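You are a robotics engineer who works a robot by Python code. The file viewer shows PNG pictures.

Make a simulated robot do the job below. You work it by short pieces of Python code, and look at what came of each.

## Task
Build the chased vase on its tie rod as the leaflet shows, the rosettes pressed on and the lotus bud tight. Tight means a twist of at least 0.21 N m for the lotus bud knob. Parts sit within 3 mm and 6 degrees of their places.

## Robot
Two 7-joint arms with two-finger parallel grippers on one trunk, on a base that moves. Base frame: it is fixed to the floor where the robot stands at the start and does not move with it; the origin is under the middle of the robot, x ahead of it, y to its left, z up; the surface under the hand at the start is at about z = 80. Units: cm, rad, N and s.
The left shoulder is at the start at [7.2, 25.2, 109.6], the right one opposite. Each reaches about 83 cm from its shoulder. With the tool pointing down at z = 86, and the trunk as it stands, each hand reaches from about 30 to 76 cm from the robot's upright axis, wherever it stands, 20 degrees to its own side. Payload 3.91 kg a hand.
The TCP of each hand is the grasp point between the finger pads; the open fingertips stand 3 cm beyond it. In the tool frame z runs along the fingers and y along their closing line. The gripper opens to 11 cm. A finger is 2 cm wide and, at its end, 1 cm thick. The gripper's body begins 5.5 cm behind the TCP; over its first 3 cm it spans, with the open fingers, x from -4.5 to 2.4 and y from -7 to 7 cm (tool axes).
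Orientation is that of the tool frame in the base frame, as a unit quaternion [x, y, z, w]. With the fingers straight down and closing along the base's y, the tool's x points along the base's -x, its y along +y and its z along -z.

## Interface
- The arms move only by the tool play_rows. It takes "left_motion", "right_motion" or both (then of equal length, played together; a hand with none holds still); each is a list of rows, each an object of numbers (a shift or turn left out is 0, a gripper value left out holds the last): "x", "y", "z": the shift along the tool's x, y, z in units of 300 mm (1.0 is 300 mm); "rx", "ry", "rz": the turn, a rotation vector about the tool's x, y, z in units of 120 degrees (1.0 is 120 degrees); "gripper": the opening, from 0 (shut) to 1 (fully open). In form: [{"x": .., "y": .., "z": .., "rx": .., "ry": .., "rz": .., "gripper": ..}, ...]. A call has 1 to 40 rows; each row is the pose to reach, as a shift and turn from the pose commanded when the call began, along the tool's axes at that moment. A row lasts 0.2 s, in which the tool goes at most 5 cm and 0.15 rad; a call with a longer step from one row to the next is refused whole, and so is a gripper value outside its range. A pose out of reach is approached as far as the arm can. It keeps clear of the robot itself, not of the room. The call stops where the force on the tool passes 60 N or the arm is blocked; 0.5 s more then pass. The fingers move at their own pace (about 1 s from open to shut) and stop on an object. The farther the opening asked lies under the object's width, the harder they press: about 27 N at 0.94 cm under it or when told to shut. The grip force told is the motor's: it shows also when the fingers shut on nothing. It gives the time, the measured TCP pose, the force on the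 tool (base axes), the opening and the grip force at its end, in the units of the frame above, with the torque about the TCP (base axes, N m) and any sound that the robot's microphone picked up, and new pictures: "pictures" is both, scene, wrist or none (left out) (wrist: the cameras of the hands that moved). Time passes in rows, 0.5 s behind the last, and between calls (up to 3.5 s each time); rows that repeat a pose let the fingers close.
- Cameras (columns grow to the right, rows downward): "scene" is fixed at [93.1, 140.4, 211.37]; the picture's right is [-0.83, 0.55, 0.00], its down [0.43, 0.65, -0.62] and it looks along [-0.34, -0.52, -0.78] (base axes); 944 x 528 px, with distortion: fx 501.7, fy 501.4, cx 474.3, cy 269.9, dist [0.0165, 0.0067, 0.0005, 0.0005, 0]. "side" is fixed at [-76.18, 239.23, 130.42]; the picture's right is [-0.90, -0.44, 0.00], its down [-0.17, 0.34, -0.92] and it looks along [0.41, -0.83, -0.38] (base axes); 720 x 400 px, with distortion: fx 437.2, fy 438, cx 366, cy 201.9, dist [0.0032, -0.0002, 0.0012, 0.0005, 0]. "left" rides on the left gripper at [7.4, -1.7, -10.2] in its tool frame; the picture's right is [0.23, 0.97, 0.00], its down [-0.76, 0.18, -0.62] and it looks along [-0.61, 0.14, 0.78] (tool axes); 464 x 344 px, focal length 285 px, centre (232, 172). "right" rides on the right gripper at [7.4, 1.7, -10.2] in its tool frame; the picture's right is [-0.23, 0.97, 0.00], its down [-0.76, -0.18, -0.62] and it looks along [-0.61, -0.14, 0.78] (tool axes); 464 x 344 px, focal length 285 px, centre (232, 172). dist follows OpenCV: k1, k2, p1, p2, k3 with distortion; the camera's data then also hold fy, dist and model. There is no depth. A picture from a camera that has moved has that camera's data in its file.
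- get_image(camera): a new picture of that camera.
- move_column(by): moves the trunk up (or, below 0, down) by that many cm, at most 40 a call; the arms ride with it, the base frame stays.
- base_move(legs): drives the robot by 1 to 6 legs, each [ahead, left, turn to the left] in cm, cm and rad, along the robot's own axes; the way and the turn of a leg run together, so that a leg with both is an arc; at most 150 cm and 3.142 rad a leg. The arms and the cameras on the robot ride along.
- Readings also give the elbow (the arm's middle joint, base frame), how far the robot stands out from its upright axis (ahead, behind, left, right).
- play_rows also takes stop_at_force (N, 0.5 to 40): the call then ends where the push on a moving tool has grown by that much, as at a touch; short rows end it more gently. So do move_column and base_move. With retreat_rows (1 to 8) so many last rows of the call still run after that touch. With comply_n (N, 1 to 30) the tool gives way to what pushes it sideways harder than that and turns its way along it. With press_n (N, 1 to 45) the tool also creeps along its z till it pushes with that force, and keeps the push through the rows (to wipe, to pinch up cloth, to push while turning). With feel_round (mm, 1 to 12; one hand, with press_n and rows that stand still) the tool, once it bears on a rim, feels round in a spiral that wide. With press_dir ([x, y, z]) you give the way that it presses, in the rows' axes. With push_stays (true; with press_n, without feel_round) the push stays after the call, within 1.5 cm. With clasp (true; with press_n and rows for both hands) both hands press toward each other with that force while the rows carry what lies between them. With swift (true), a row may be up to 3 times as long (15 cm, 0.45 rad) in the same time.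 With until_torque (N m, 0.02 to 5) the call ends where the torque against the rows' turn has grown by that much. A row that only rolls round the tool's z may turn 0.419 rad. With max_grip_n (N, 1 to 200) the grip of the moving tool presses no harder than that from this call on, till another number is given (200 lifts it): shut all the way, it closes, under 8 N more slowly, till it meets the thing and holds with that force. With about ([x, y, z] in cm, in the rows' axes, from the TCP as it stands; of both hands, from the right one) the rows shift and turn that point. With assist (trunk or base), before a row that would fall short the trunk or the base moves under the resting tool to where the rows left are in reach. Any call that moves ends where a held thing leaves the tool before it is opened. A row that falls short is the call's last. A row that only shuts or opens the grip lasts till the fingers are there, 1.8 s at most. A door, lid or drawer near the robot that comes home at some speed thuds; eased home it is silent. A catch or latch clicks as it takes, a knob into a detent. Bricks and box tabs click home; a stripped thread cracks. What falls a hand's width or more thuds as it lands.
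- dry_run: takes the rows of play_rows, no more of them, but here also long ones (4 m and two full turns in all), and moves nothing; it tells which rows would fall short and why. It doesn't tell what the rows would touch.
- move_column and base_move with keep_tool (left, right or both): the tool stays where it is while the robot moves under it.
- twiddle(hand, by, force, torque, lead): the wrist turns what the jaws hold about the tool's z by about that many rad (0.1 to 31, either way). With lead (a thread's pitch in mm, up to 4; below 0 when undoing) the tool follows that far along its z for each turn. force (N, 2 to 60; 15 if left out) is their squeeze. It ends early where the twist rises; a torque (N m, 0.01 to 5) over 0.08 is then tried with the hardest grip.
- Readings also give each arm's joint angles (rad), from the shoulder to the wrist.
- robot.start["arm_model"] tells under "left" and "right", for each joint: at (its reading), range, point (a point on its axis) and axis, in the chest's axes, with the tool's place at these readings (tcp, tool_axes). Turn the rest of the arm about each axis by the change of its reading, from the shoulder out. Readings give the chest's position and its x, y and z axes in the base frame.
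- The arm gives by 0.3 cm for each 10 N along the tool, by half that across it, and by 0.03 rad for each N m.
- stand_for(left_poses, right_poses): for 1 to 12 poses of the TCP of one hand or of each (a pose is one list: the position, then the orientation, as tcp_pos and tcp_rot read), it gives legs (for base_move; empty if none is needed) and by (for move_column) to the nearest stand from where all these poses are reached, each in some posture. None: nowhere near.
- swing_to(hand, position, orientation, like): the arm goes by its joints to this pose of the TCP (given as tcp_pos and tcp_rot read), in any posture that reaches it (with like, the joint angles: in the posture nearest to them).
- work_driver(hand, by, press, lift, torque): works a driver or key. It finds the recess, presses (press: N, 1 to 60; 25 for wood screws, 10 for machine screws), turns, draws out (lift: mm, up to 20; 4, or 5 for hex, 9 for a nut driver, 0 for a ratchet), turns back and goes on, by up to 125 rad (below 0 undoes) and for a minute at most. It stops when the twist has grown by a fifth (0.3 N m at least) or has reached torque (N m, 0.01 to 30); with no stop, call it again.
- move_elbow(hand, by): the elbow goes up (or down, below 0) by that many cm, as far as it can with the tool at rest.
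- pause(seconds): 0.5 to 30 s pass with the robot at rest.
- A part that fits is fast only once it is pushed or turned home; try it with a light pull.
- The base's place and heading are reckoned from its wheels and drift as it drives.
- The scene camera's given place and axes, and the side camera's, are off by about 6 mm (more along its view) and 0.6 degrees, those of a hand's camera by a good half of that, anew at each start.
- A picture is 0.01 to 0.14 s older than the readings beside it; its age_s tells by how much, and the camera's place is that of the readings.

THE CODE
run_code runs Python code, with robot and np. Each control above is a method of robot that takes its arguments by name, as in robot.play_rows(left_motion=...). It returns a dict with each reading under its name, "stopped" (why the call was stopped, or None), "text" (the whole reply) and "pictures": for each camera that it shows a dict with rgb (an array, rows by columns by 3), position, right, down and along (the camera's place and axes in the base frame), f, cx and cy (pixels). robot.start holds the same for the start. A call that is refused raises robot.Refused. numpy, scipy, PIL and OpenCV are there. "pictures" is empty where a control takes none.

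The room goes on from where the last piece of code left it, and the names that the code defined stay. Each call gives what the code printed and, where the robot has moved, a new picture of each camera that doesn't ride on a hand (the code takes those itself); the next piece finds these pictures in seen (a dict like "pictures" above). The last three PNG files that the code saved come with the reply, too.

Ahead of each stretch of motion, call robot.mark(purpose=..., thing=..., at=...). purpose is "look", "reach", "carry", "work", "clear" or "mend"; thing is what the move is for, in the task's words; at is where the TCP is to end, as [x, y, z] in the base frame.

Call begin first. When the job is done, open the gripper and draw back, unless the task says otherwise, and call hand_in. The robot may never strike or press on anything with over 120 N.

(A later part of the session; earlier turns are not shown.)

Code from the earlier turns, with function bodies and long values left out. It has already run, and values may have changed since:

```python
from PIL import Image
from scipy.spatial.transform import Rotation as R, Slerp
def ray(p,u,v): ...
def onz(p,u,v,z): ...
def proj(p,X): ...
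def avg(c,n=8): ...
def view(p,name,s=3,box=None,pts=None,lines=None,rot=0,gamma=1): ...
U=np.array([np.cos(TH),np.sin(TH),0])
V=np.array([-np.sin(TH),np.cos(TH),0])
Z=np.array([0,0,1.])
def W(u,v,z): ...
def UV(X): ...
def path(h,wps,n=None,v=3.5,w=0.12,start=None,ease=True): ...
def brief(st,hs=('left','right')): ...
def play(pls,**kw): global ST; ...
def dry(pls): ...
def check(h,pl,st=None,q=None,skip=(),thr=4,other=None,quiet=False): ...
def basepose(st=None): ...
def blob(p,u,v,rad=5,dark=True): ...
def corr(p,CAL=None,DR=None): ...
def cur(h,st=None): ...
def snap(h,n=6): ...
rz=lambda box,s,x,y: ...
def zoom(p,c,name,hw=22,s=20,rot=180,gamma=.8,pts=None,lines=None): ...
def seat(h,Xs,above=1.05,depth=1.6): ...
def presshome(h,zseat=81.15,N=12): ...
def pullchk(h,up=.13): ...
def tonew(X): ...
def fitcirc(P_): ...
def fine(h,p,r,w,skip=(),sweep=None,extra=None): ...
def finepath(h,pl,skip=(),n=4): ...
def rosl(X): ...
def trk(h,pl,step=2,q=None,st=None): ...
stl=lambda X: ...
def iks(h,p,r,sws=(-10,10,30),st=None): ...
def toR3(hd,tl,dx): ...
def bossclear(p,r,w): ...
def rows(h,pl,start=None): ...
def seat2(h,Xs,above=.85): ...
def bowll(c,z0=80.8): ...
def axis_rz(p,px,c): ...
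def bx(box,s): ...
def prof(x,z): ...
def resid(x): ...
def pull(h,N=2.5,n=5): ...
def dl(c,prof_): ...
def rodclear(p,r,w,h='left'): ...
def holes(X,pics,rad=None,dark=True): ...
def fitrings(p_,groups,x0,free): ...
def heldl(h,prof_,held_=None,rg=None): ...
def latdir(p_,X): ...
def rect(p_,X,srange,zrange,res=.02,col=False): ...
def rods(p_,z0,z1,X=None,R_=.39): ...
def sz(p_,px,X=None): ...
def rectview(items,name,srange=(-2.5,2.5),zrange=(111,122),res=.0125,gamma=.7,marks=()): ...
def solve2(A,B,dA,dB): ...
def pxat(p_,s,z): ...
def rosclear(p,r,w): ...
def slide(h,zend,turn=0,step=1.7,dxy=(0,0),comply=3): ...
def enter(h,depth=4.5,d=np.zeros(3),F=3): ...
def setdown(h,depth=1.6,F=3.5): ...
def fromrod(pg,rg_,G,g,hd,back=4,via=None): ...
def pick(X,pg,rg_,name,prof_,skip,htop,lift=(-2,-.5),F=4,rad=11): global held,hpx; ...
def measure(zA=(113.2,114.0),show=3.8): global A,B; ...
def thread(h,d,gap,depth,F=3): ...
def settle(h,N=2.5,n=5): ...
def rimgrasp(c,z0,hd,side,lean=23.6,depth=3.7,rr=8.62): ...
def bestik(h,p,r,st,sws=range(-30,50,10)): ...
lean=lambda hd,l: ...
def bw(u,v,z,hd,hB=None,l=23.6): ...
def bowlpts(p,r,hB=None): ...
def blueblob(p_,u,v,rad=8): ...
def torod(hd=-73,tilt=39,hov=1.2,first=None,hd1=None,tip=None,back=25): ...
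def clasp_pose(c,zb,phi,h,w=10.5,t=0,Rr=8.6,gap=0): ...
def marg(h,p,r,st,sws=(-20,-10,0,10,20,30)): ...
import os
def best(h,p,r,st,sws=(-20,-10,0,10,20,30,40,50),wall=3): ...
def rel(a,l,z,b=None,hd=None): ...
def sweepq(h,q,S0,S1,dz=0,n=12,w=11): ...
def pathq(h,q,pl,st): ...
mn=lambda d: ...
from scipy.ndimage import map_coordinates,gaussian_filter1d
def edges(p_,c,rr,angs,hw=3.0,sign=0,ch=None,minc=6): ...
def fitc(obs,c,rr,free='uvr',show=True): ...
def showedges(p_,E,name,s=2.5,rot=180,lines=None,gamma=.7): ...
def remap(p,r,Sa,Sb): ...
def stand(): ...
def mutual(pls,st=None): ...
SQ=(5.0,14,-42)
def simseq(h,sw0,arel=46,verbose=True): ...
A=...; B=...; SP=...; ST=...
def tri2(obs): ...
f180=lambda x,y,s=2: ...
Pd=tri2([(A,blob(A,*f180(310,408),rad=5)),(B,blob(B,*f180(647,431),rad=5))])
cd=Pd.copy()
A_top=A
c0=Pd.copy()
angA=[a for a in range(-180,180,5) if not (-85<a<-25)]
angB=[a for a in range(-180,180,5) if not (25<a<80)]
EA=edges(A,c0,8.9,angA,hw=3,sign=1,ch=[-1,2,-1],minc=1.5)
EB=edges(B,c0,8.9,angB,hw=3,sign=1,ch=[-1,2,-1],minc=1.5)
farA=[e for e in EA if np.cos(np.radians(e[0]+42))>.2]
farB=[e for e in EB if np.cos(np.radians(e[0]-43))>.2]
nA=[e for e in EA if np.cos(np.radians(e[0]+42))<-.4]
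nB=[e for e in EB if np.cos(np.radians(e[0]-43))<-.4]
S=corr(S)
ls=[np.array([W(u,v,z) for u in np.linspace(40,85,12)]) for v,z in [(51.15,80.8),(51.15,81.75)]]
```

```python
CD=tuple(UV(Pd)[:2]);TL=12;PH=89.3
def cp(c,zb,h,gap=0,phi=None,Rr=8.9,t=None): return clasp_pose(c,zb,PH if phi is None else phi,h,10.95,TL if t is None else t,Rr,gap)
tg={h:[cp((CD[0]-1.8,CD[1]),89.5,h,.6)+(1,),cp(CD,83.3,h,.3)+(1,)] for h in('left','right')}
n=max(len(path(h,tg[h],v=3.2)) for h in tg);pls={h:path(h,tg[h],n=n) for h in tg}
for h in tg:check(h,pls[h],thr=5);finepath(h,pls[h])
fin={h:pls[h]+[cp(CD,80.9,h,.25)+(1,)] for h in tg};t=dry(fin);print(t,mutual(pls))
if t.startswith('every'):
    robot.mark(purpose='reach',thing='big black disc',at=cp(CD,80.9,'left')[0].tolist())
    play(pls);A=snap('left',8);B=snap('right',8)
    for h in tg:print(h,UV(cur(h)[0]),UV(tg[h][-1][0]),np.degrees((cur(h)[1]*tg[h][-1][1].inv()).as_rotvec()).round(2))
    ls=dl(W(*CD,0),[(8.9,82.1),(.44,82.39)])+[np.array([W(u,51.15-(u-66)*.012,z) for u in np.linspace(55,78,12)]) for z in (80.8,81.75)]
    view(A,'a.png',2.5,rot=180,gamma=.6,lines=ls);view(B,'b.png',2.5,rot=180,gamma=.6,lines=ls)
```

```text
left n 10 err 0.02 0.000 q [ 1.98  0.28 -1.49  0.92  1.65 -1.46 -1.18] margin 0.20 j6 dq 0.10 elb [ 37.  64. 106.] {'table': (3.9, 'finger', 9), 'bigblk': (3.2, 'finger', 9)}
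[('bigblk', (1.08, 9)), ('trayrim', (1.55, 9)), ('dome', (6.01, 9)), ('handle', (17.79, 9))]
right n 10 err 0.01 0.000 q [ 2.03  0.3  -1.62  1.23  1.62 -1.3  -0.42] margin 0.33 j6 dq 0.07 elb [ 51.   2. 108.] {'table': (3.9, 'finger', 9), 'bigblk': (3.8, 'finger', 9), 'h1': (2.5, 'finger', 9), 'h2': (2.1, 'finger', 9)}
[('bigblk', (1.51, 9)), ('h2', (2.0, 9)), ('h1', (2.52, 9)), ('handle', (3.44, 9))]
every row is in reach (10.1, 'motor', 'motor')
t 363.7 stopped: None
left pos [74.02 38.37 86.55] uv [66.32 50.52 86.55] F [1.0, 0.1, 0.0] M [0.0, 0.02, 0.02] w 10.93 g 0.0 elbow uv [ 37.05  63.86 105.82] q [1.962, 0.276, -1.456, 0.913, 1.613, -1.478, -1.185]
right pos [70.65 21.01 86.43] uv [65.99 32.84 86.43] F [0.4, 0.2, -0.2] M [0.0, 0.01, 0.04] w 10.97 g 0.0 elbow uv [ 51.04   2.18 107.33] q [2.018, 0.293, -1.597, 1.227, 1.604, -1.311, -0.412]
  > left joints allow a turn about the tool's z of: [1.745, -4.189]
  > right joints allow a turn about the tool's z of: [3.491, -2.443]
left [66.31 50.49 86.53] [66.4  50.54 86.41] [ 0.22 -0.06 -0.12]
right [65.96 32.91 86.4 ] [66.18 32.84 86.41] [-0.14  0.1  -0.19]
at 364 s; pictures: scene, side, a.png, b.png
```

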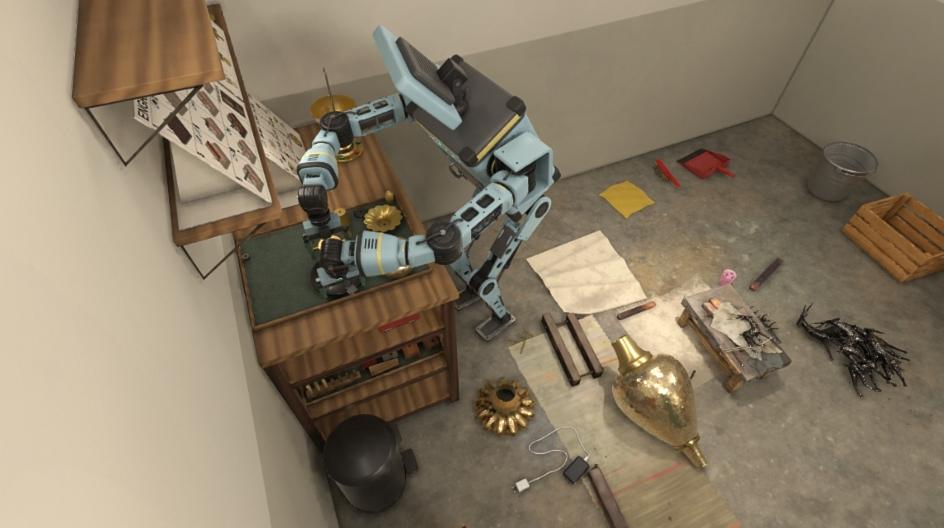

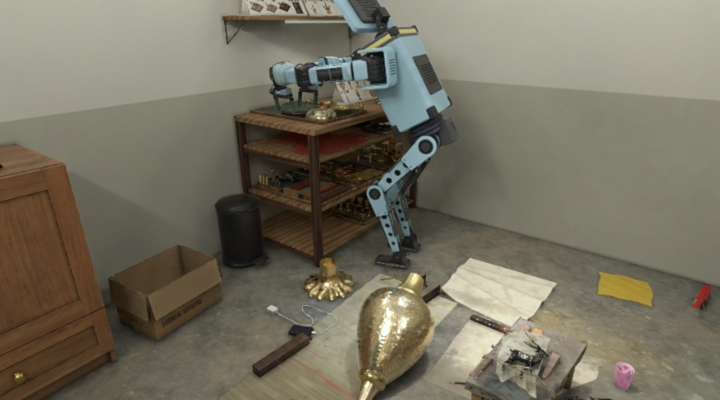

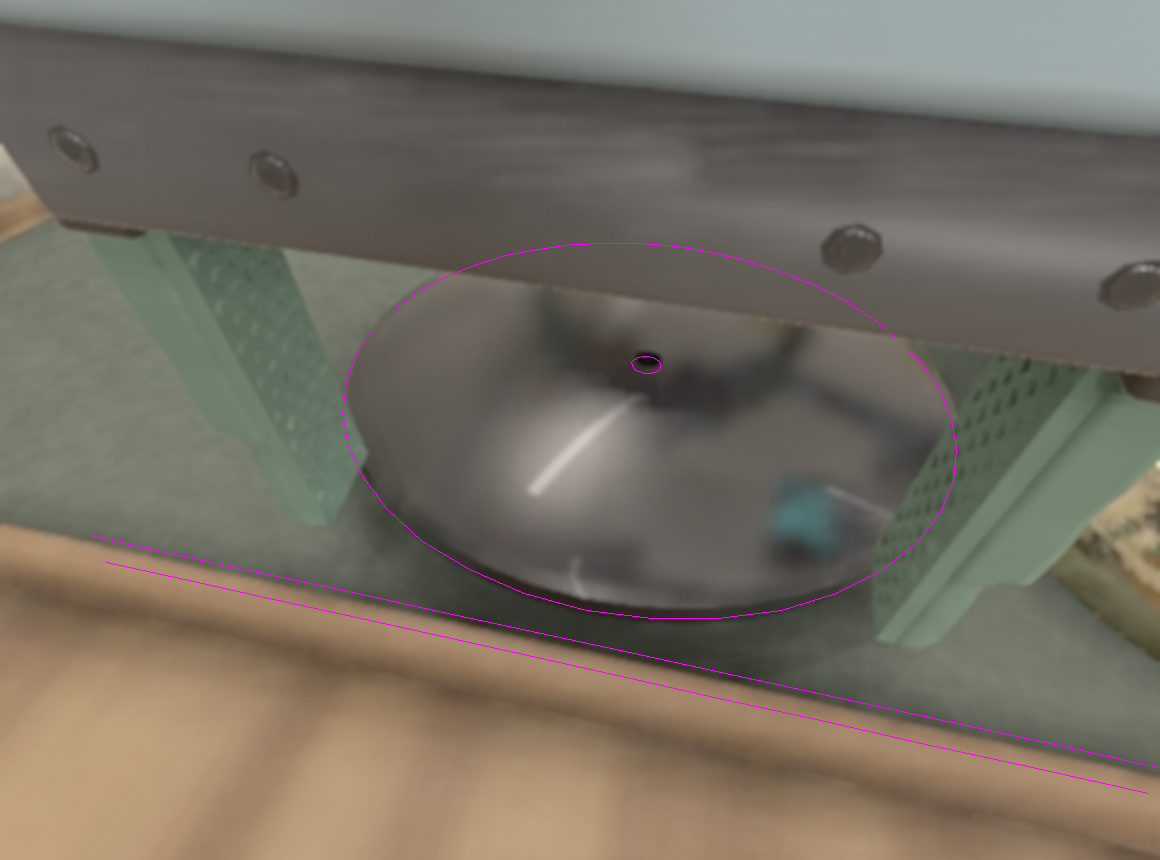

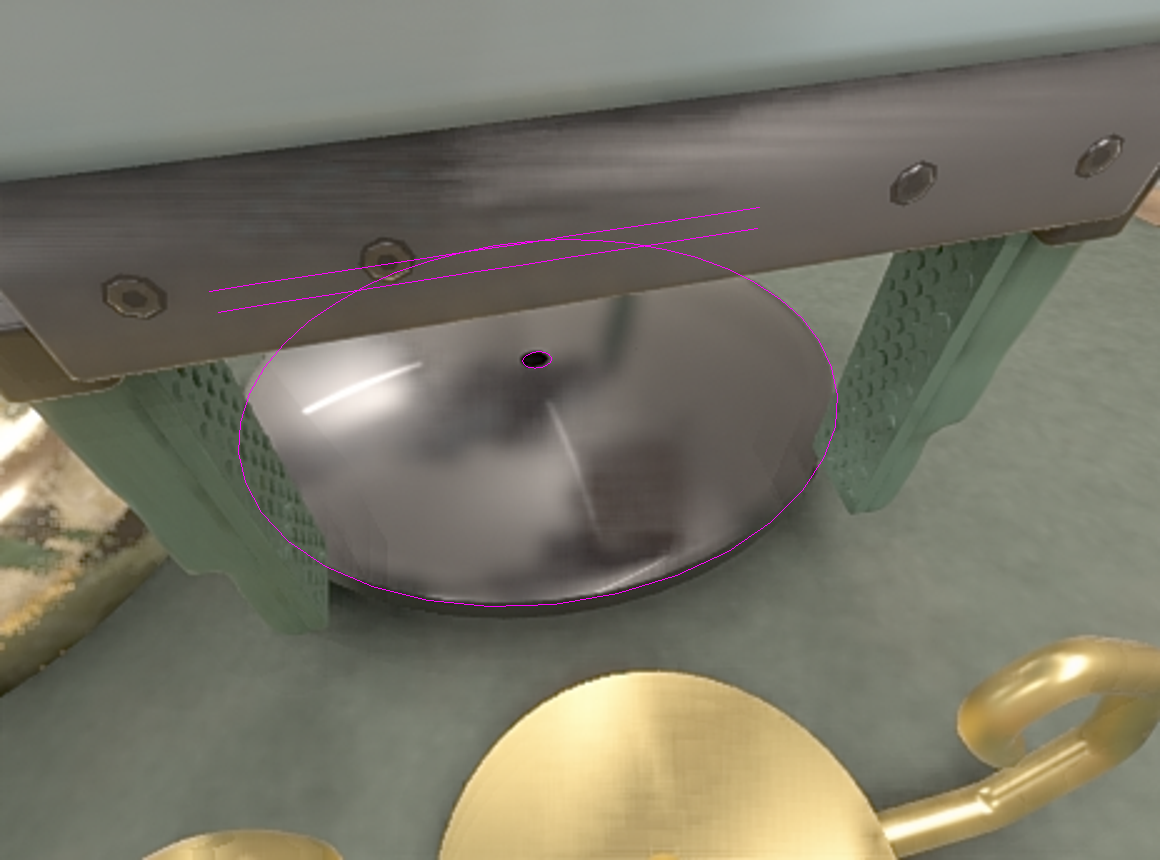

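```python
ha=blob(A,*f180(648,361,2.5),rad=8);hb=blob(B,*f180(536,359,2.5),rad=8)
P2=tri2([(A,ha),(B,hb)]);print(UV(onz(A,*ha,82.39)),UV(onz(B,*hb,82.39)))
def lineedge(p_,X,hw=12,ch=(1,-.3,-.7)):
    im=np.asarray(p_['rgb'],float)@np.array(ch);x=proj(p_,X)[0];t=proj(p_,X+U)[0]-x;t/=np.linalg.norm(t);n=np.array([t[1],-t[0]])
    if n@(proj(p_,X+V)[0]-x)<0:n=-n
    s=np.arange(-hw,hw,.1);P=x+s[:,None]*n;v=np.mean([map_coordinates(im,(P+t*o)[:,::-1].T,order=1) for o in range(-3,4)],0);d=gaussian_filter1d(v,6,order=1);return P[d.argmax()]
for u in (60.3,66,72.3):
    X=W(u,51.1,81.7);pa=lineedge(A,X);pt_=lineedge(A_top,X,5)
    print(u,[UV(onz(A,*pa,z))[1].round(2) for z in (81.4,81.6,81.8)],[UV(onz(A_top,*pt_,z))[1].round(2) for z in (81.4,81.6,81.8)])
for h in('left','right'):
    p,r=cur(h);print(h,[UV(p+r.apply([x,y,2.98])).round(2).tolist() for x in(-.93,.93) for y in(-5.48,5.48)])
EA=edges(A,P2-.3*Z,8.9,list(range(-40,15,4))+list(range(40,125,4))+list(range(200,225,4)),hw=4,sign=1,ch=[-1,2,-1],minc=1)
EB=edges(B,P2-.3*Z,8.9,list(range(-120,-45,4))+list(range(-10,40,4)),hw=5,sign=1,ch=[-1,2,-1],minc=1)
view(B,'a.png',8,box=(464-330,344-260,464-130,344-190),rot=180,gamma=.55,lines=dl(P2*[1,1,0],[(8.9,82.1),(8.9,81.7)]))
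view(A,'b.png',6,box=(464-380,344-290,464-110,344-160),rot=180,gamma=.55,lines=dl(P2*[1,1,0],[(8.9,82.1),(8.9,81.7)]))
```

```text
tri [66.23 41.58 82.5 ] [[-0.5, -0.1], [-0.5, 0.1]] [[66.27, 41.57], [66.19, 41.57]]
[66.28 41.4  82.39] [66.21 41.73 82.39]
60.3 [np.float64(51.21), np.float64(51.34), np.float64(51.46)] [np.float64(51.37), np.float64(51.42), np.float64(51.46)]
66 [np.float64(51.12), np.float64(51.25), np.float64(51.38)] [np.float64(51.36), np.float64(51.41), np.float64(51.46)]
72.3 [np.float64(51.06), np.float64(51.19), np.float64(51.32)] [np.float64(51.24), np.float64(51.29), np.float64(51.34)]
left [[60.81, 49.05, 83.8], [71.77, 48.9, 83.81], [60.83, 50.88, 83.42], [71.79, 50.72, 83.43]]
right [[71.46, 34.34, 83.67], [60.5, 34.51, 83.68], [71.43, 32.52, 83.28], [60.47, 32.69, 83.3]]
at 364 s; pictures: a.png, b.png
```

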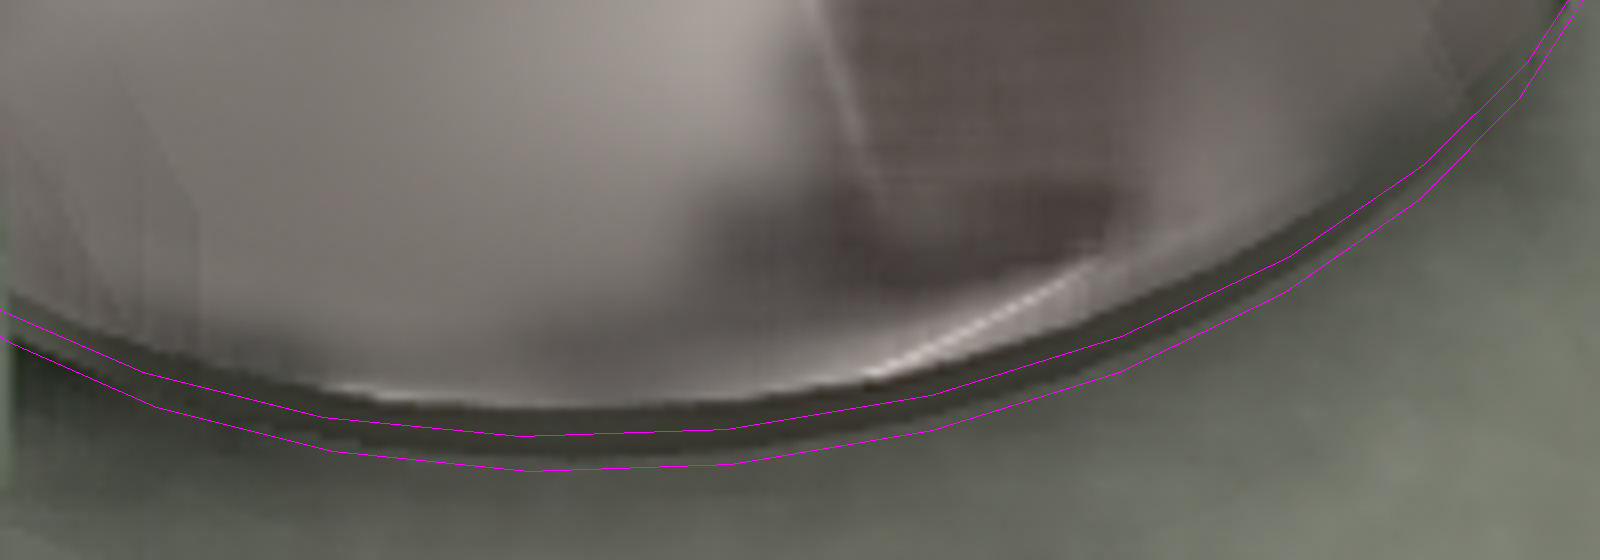

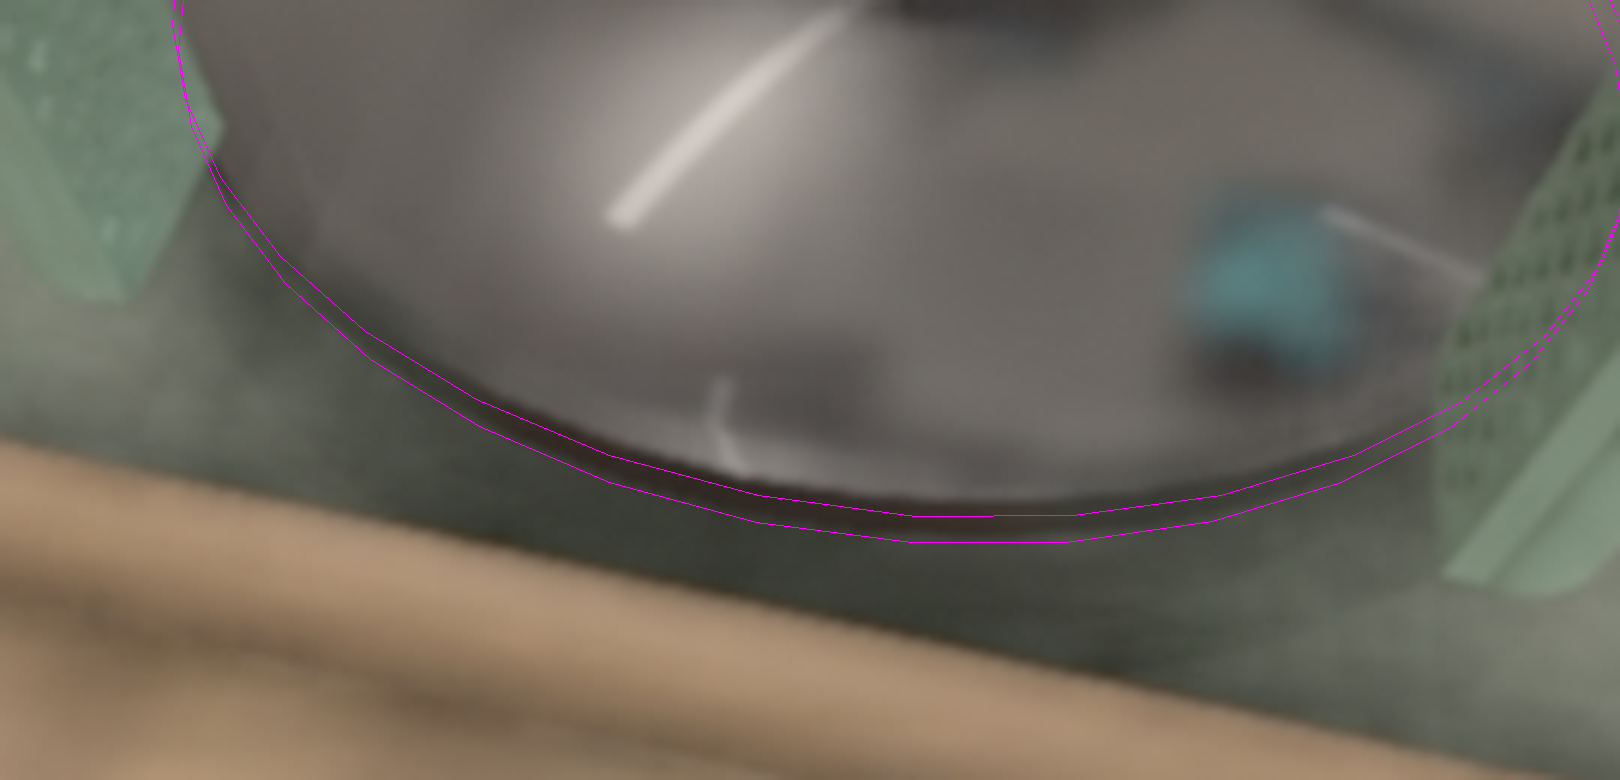

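```python
CD=(66.25,41.58)
gp={'left':.3,'right':.4}
tg={h:[cp(CD,82.6,h,gp[h],Rr=8.88)+(1,),cp(CD,80.92,h,gp[h],Rr=8.88)+(1,)] for h in gp}
pls={h:path(h,tg[h],n=6) for h in tg}
play(pls,stop_at_force=4);A=snap('left',8);B=snap('right',8)
for h in('left','right'):
    p,r=cur(h);print(h,[UV(p+r.apply([x,y,2.98])).round(2).tolist() for x in(-.93,.93) for y in(-5.48,5.48)])
ls=dl(W(*CD,0),[(8.88,82.4),(8.88,81.85),(.44,82.5)])
view(A,'a.png',2.5,rot=180,gamma=.6,lines=ls);view(B,'b.png',2.5,rot=180,gamma=.6,lines=ls)
print(ST['text'][:900])
```

```text
t 365.4 stopped: None
left pos [74.17 38.28 84.01] uv [66.48 50.46 84.01] F [-0.6, 0.8, 0.3] M [0.01, 0.02, 0.03] w 10.93 g 0.0 elbow uv [ 36.99  63.7  104.62] q [1.946, 0.267, -1.492, 0.888, 1.634, -1.435, -1.206]
right pos [70.96 20.83 84.03] uv [66.32 32.72 84.03] F [0.1, -1.0, 0.2] M [-0.02, 0.01, 0.0] w 10.97 g 0.1 elbow uv [ 51.01   2.19 106.18] q [2.005, 0.297, -1.635, 1.22, 1.607, -1.258, -0.429]
  > left joints allow a turn about the tool's z of: [1.745, -4.189]
  > right joints allow a turn about the tool's z of: [3.491, -2.443]
left [[60.96, 49.01, 81.34], [71.92, 48.87, 81.31], [60.98, 50.82, 80.94], [71.94, 50.69, 80.91]]
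right [[71.78, 34.23, 81.42], [60.82, 34.31, 81.41], [71.77, 32.41, 81.02], [60.81, 32.5, 81.01]]
time: 365.4
left_tcp_pos: [74.17, 38.28, 84.01]
left_tcp_rot: [0.765, 0.635, -0.083, 0.067]
left_ft_force: [-0.6, 0.8, 0.3]
left_moment: [0.01, 0.02, 0.03]
left_gripper_width: 10.93
left_grasp_force: 0.0
left_joint angles: [1.946, 0.267, -1.492, 0.888, 1.634, -1.435, -1.206]
left_elbow: [47.39, 56.39, 104.62]
right_tcp_pos: [70.96, 20.83, 84.03]
right_tcp_rot: [-0.637, 0.764, 0.068, 0.083]
right_ft_force: [0.1, -1.0, 0.2]
right_moment: [-0.02, 0.01, 0.0]
right_gripper_width: 10.97
right_grasp_force: 0.1
right_joint angles: [2.005, 0.297, -1.635, 1.22, 1.607, -1.258, -0.429]
right_elbow: [50.63, -6.61, 106.18]
left joints allow a turn about the tool's z of: [1.745, -4.189]
right joints allow a turn about the tool's z of: [3.491, -2.443]
trunk travel left (down, up): [-36.2, 15.3]
robot x, y, heading: [9.24, 22.96, 0.051]
stands out: [72.8, 30.4, 38.1, 39.0]
chest position: [14.85, 23.5, 1
at 365 s; pictures: scene, side, a.png, b.png
```

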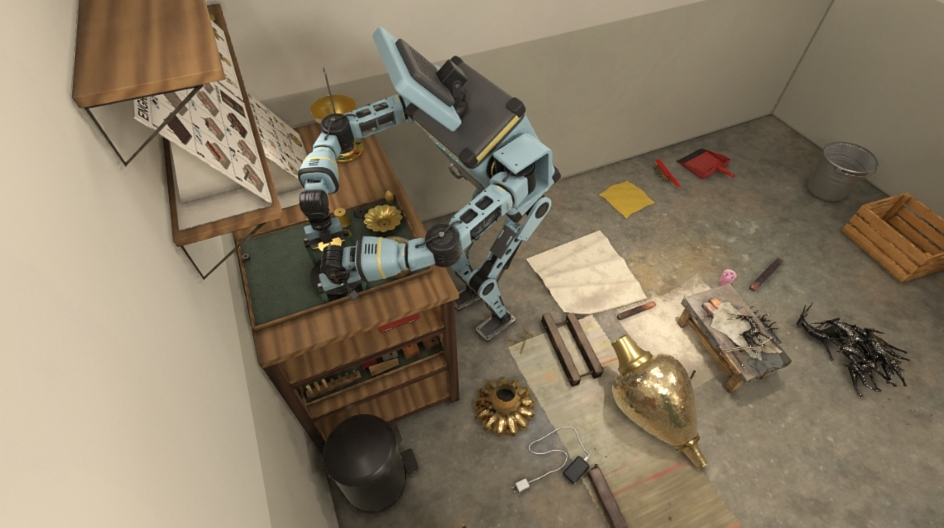

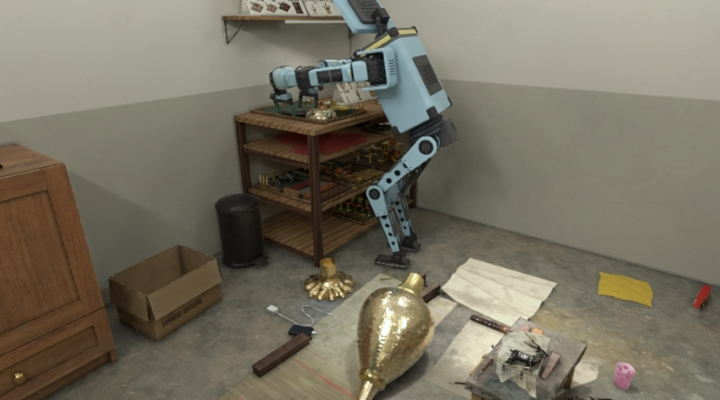

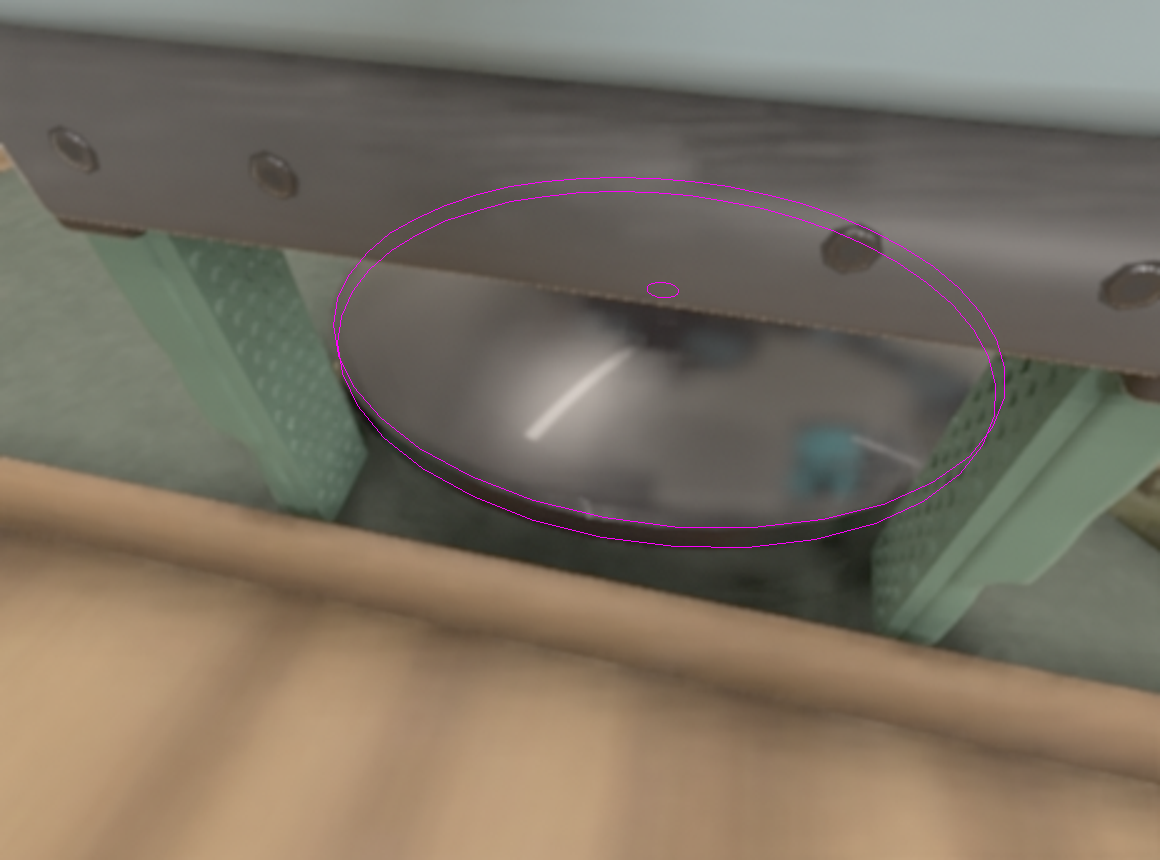

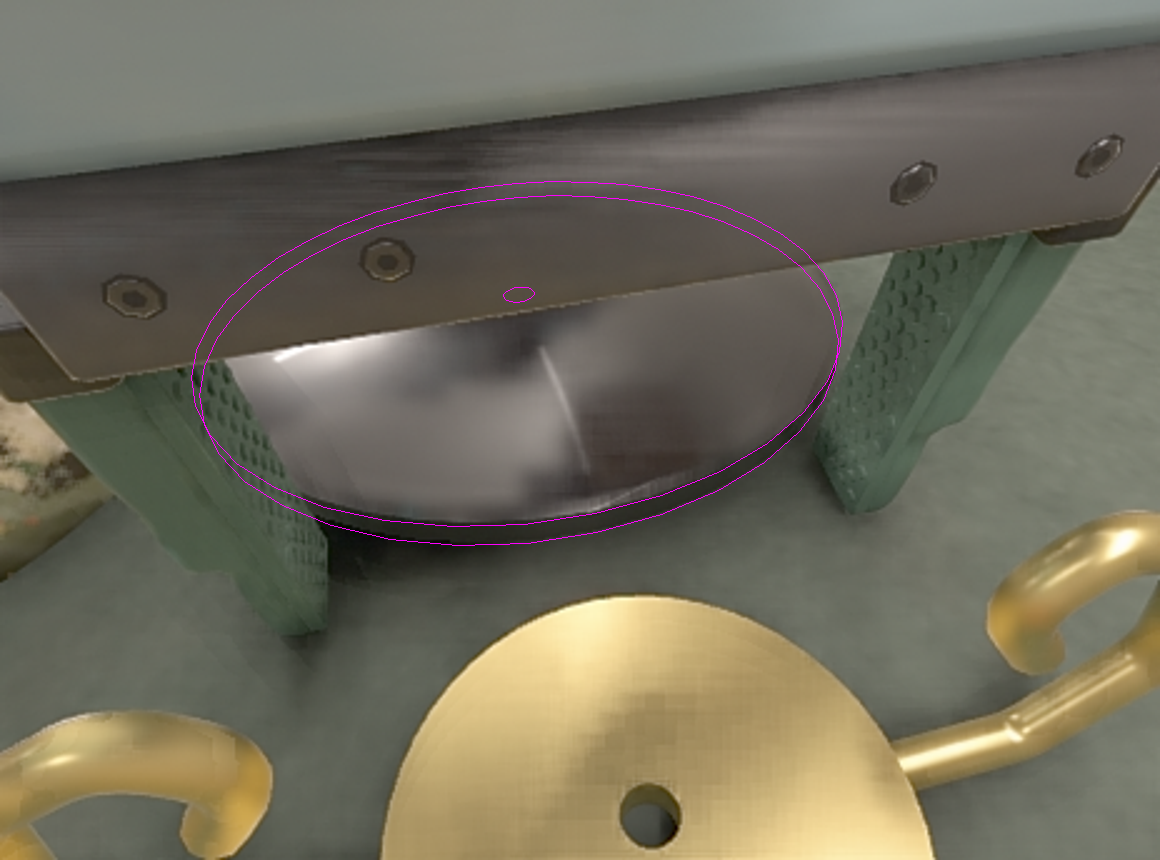

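```python
HH=('left','right')
PRE={h:cur(h) for h in HH}
robot.mark(purpose='reach',thing='big black disc',at=PRE['left'][0].tolist())
still=[dict(x=0.,y=0.,z=0.)]*8
ST=robot.play_rows(left_motion=still,right_motion=still,clasp=True,press_n=20);brief(ST,list(HH));print(ST['text'][-500:])
A=snap('left',8);B=snap('right',8)
for h in HH:
    p,r=cur(h);print(h,UV(p-PRE[h][0]),np.degrees((r*PRE[h][1].inv()).as_rotvec()).round(2),[UV(p+r.apply([x,y,2.98])).round(2).tolist() for x in(-.93,) for y in(-5.48,5.48)])
view(A,'a.png',2,rot=180,gamma=.6,lines=ls);view(B,'b.png',2,rot=180,gamma=.6,lines=ls)
```

```text
t 367.1 stopped: None
left pos [74.11 37.86 84.04] uv [66.5  50.04 84.04] F [4.9, 19.4, 0.6] M [0.38, -0.09, -0.06] w 11.0 g 1.8 elbow uv [ 37.22  63.04 104.88] q [1.95, 0.253, -1.496, 0.892, 1.611, -1.438, -1.178]
right pos [71.18 21.34 84.03] uv [66.45 33.26 84.03] F [-6.0, -18.9, 1.6] M [-0.4, 0.17, 0.33] w 10.98 g 0.9 elbow uv [ 51.03   3.25 106.39] q [2.007, 0.257, -1.634, 1.169, 1.607, -1.286, -0.443]
  > left joints allow a turn about the tool's z of: [1.745, -4.189]
  > right joints allow a turn about the tool's z of: [3.491, -2.443]
ht_joint angles: [2.007, 0.257, -1.634, 1.169, 1.607, -1.286, -0.443]
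right_elbow: [50.83, -5.57, 106.39]
left joints allow a turn about the tool's z of: [1.745, -4.189]
right joints allow a turn about the tool's z of: [3.491, -2.443]
trunk travel left (down, up): [-36.2, 15.3]
robot x, y, heading: [9.24, 22.96, 0.051]
stands out: [72.7, 30.4, 37.7, 37.7]
chest position: [14.83, 23.5, 110.52]
chest axes: [[0.8639, 0.0428, -0.5019], [-0.0495, 0.9988, 0.0], [0.5012, 0.0248, 0.865]]
stops so far: 2
left [ 0.02 -0.46 -0.05] [ 1.41 -0.31  0.38] [[61.0, 48.58, 81.24], [71.96, 48.52, 81.23]]
right [ 0.11  0.62 -0.11] [-1.42  0.47  0.31] [[71.88, 34.8, 81.25], [60.92, 34.83, 81.28]]
at 367 s; pictures: scene, side, a.png, b.png
```

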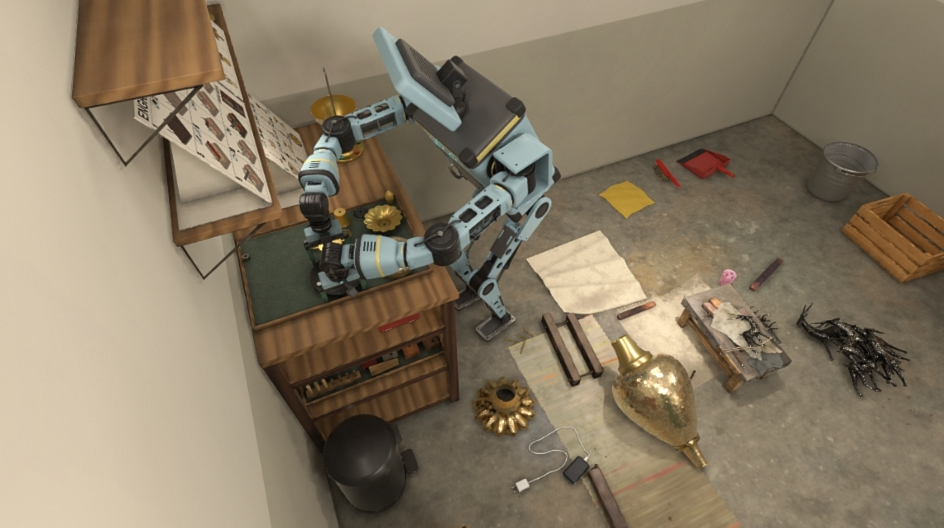

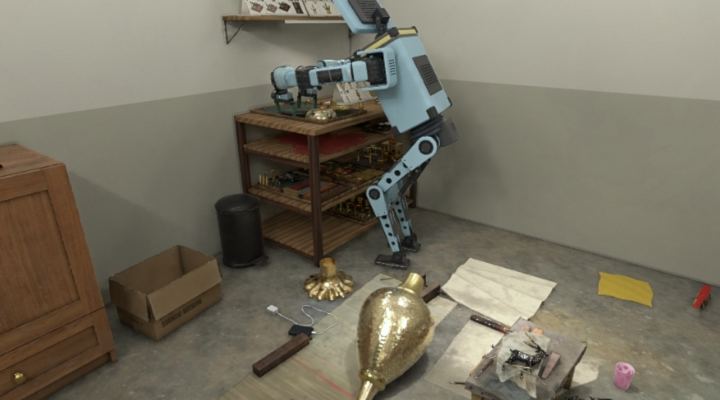

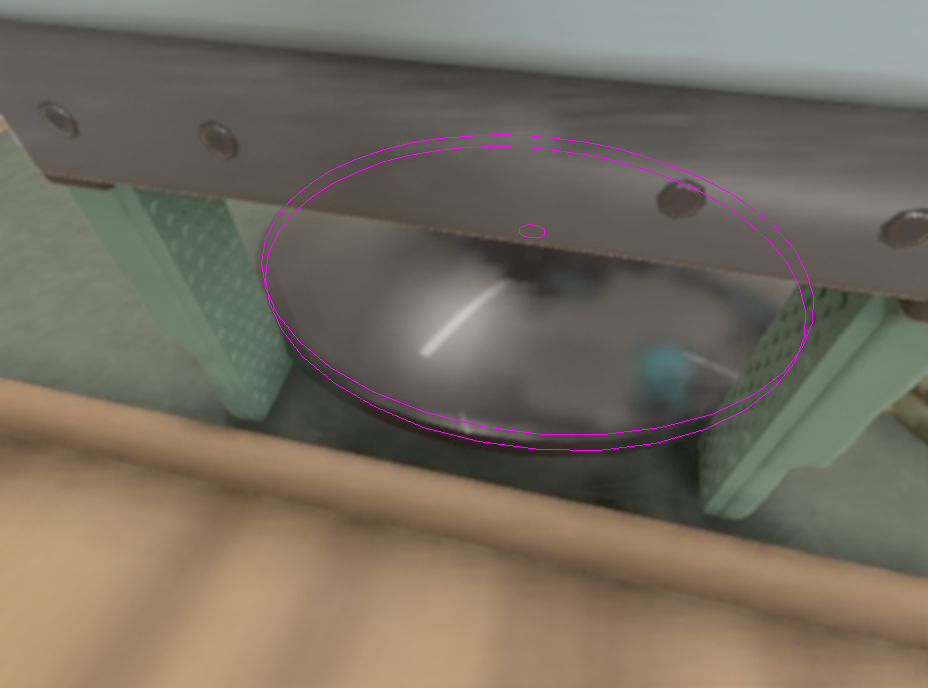

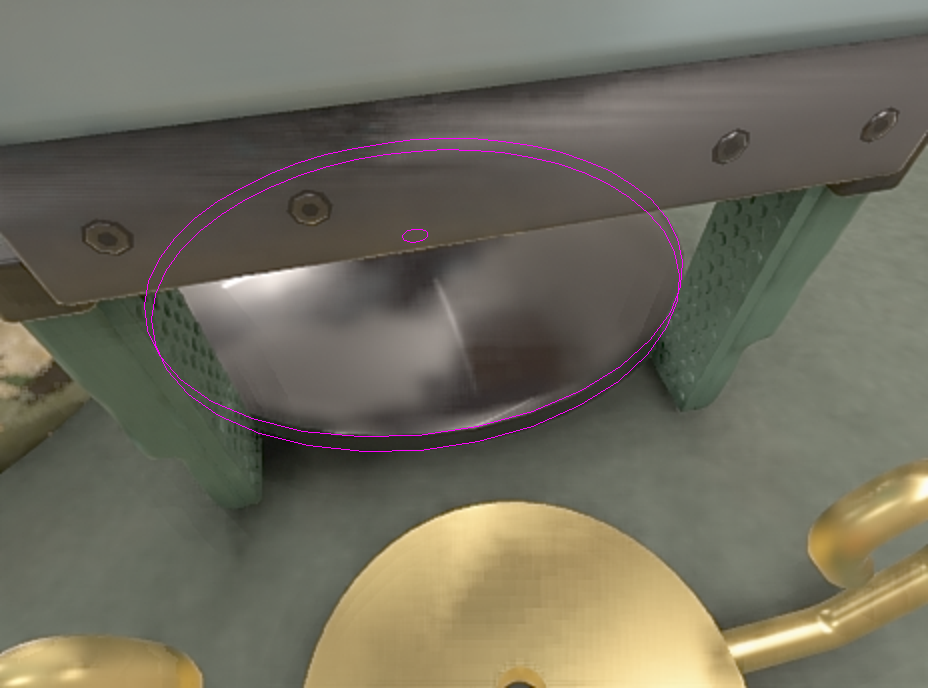

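```python
RC={h:basepose()[1].inv()*PRE[h][1] for h in HH}
def crow(h,ds):
    r=basepose()[1]*RC[h];return [dict(zip('xyz',[float(x) for x in r.inv().apply(np.array(d,float))/30])) for d in ds]
def carry(ds,N=20,dryrun=False,**kw):
    global ST
    rw={h+'_motion':crow(h,ds) for h in HH}
    if dryrun: return robot.dry_run(**rw)['text']
    ST=robot.play_rows(**rw,clasp=True,press_n=N,**kw);brief(ST,list(HH));print('net',UV(np.array(ST['left_ft_force'])+ST['right_ft_force']),[l for l in ST['text'].split('\n') if 'mean' in l or 'sound' in l]);return ST
def smooth(wps,v=3.0,n=None):
    pl=path('left',[(np.array(w,float),R.identity()) for w in wps],start=(np.zeros(3),R.identity()),v=v,n=n);return [p for p,_,_ in pl]
A0,B0=A,B
robot.mark(purpose='carry',thing='big black disc',at=(cp((48.1,-22.15),99,'left',phi=40)[0]).tolist())
carry([z*Z for z in (.2,.6,1.2,2.1,3.2,4.3,5.2,5.8,6,6,6)])
A=snap('left',8);B=snap('right',8)
def both(A,B,name,s=1.7,gamma=.6,lines=None):
    view(A,'t1.png',s,rot=180,gamma=gamma,lines=lines);view(B,'t2.png',s,rot=180,gamma=gamma,lines=lines)
    Image.fromarray(np.hstack([np.asarray(Image.open(x)) for x in('t1.png','t2.png')])).save(name);os.remove('t1.png');os.remove('t2.png')
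for h in HH:
    p,r=cur(h);print(h,UV(p-PRE[h][0]),np.degrees((r*PRE[h][1].inv()).as_rotvec()).round(2))
cm=np.mean([cur(h)[0]+cur(h)[1].apply([-.93,0,2.98]) for h in HH],0);print(UV(cm))
both(A,B,'a.png',lines=dl(cm,[(8.88,.6),(8.88,1.15)]))
```

```text
t 369.5 stopped: None
left pos [74.07 37.79 89.8 ] uv [66.47 49.96 89.8 ] F [4.6, 19.0, -1.6] M [0.42, -0.15, -0.12] w 11.0 g 1.6 elbow uv [ 37.23  63.73 107.56] q [2.026, 0.267, -1.447, 0.927, 1.627, -1.538, -1.145]
right pos [71.1  21.53 89.86] uv [66.34 33.43 89.86] F [-3.8, -20.6, -2.4] M [-0.49, 0.15, 0.32] w 10.98 g 1.3 elbow uv [ 51.36   3.03 109.01] q [2.084, 0.267, -1.576, 1.196, 1.639, -1.388, -0.424]
  > left joints allow a turn about the tool's z of: [1.745, -4.189]
  > right joints allow a turn about the tool's z of: [3.491, -2.443]
net [ 1.06 -1.44 -4.  ] ['left_mean force: [4.68, 19.5, -1.42]', 'right_mean force: [-5.08, -19.23, -1.41]']
left [-0.   -0.5   5.82] [ 1.4  -0.27  0.41]
right [0.06 0.72 5.72] [-1.58  0.45  0.23]
[66.4  41.71 87.1 ]
at 370 s; pictures: scene, side, a.png
```

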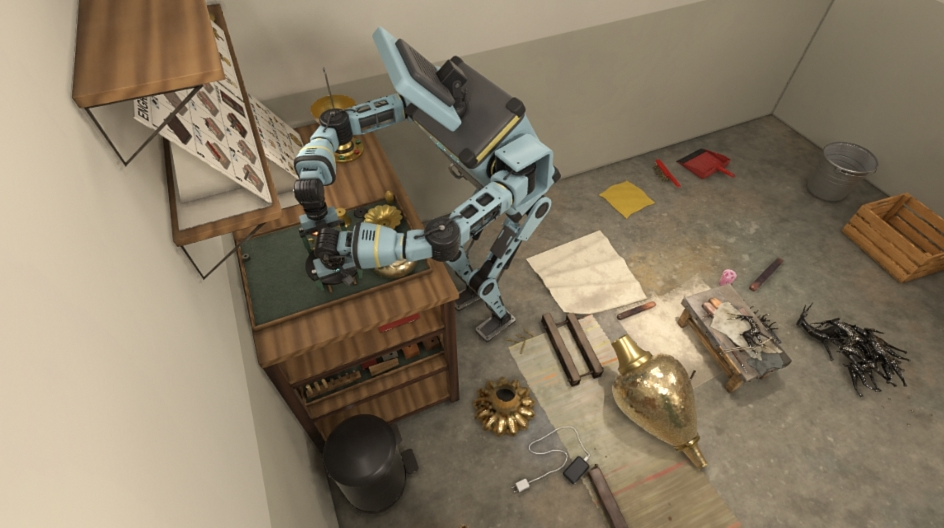

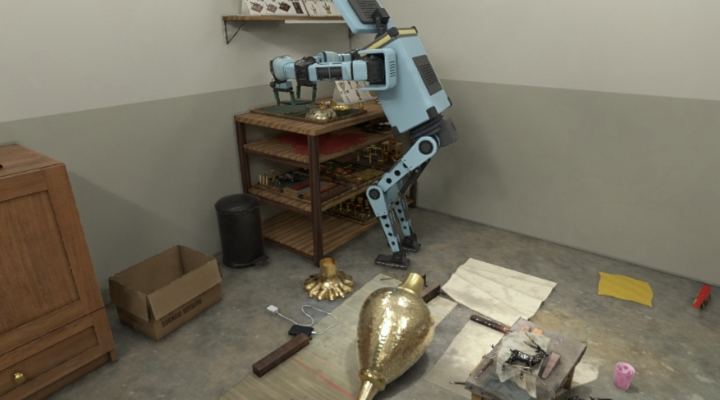

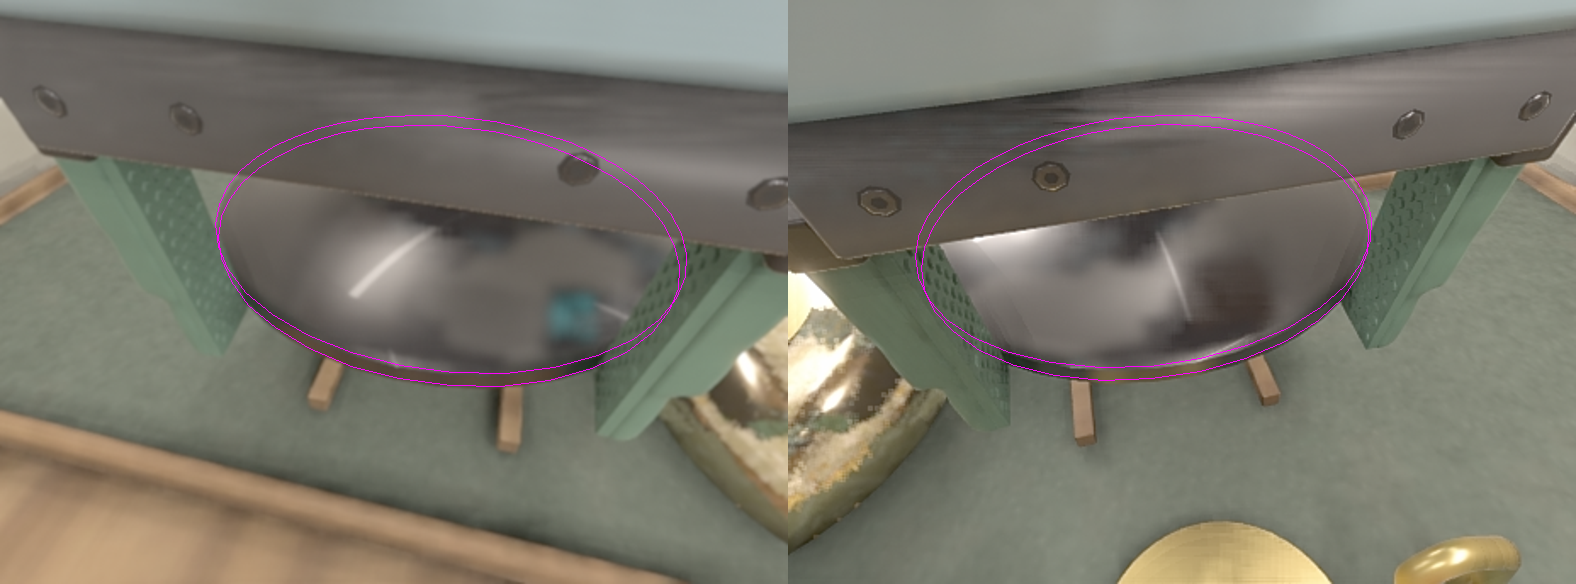

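```python
def mid(): return np.mean([cur(h)[0]+cur(h)[1].apply([-.93,0,2.98]) for h in HH],0)
tgt=rel(50.5,2.5,104.6,SP[:2],SP[2]);d=tgt-mid();print(UV(d))
ds=smooth([d*[.25,.25,.4],d],v=2.6);ds+=[ds[-1]]
for h in HH:
    p,r=cur(h);check(h,[(p+x,r,1) for x in ds],thr=6)
t=carry(ds,dryrun=True);print(t)
if t.startswith('every'):
    carry(ds);print(UV(mid()))
    ST=robot.move_column(by=15);brief(ST,list(HH));print(UV(mid()),ST['trunk travel left (down, up)'])
    A=snap('left',4);B=snap('right',4);both(A,B,'a.png',lines=dl(mid(),[(8.88,.6),(8.88,1.15)]))
    dz=ST['chest position'][2]-110.66
    for h in HH:print(h,{k:x for k,x in sweepq(h,ST[h+'_joint angles'],SP,SQ,dz,n=20).items() if x[0]<9})
```

```text
[-12.55  -3.87  17.5 ]
left n 12 err 0.01 0.000 q [ 2.26  0.49 -1.31  1.55  1.84 -1.77 -0.66] margin 0.24 j6 dq 0.07 elb [ 33.  70. 115.] {}
right n 12 err 0.01 0.000 q [ 2.36  0.46 -1.42  1.71  1.86 -1.61 -0.03] margin 0.39 j6 dq 0.06 elb [ 50.  -4. 118.] {'h1': (5.4, 'finger', 0), 'h2': (5.1, 'finger', 0)}
every row is in reach
t 372.3 stopped: None
left pos [ 61.13  36.22 107.29] uv [ 53.99  46.19 107.29] F [4.6, 19.0, -2.6] M [0.47, -0.21, -0.03] w 11.0 g 1.6 elbow uv [ 33.79  69.65 114.26] q [2.224, 0.475, -1.25, 1.541, 1.806, -1.803, -0.654]
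right pos [ 58.09  19.92 107.54] uv [ 53.8   29.61 107.54] F [-5.2, -20.0, -0.9] M [-0.45, 0.21, 0.22] w 10.98 g 0.9 elbow uv [ 49.66  -3.47 117.13] q [2.325, 0.45, -1.36, 1.707, 1.833, -1.653, -0.028]
  > left joints allow a turn about the tool's z of: [2.269, -4.014]
  > right joints allow a turn about the tool's z of: [3.316, -2.967]
net [-0.42 -1.09 -3.5 ] []
[ 53.89  37.9  104.67]
t 374.8 stopped: None
left pos [ 61.19  36.24 122.12] uv [ 54.05  46.22 122.12] F [5.3, 19.2, -0.4] M [0.41, -0.16, -0.01] w 11.0 g 1.6 elbow uv [ 30.57  63.37 125.73] q [1.658, 0.283, -0.967, 1.218, 1.471, -1.988, -0.869]
right pos [ 58.35  19.89 122.27] uv [ 54.06  29.63 122.27] F [-5.3, -20.0, -2.1] M [-0.49, 0.22, 0.37] w 10.98 g 1.0 elbow uv [ 44.93   0.3  126.79] q [1.696, 0.298, -1.08, 1.433, 1.541, -1.873, -0.215]
[ 54.03  37.92 119.44] [-51.2, 0.3]
left {'rod': (6.6, 'finger'), 'shelf': (5.6, 'rail')}
right {'rod': (0.1, 'finger'), 'wall': (5.1, 'elbow')}
at 375 s; pictures: scene, side, a.png
```

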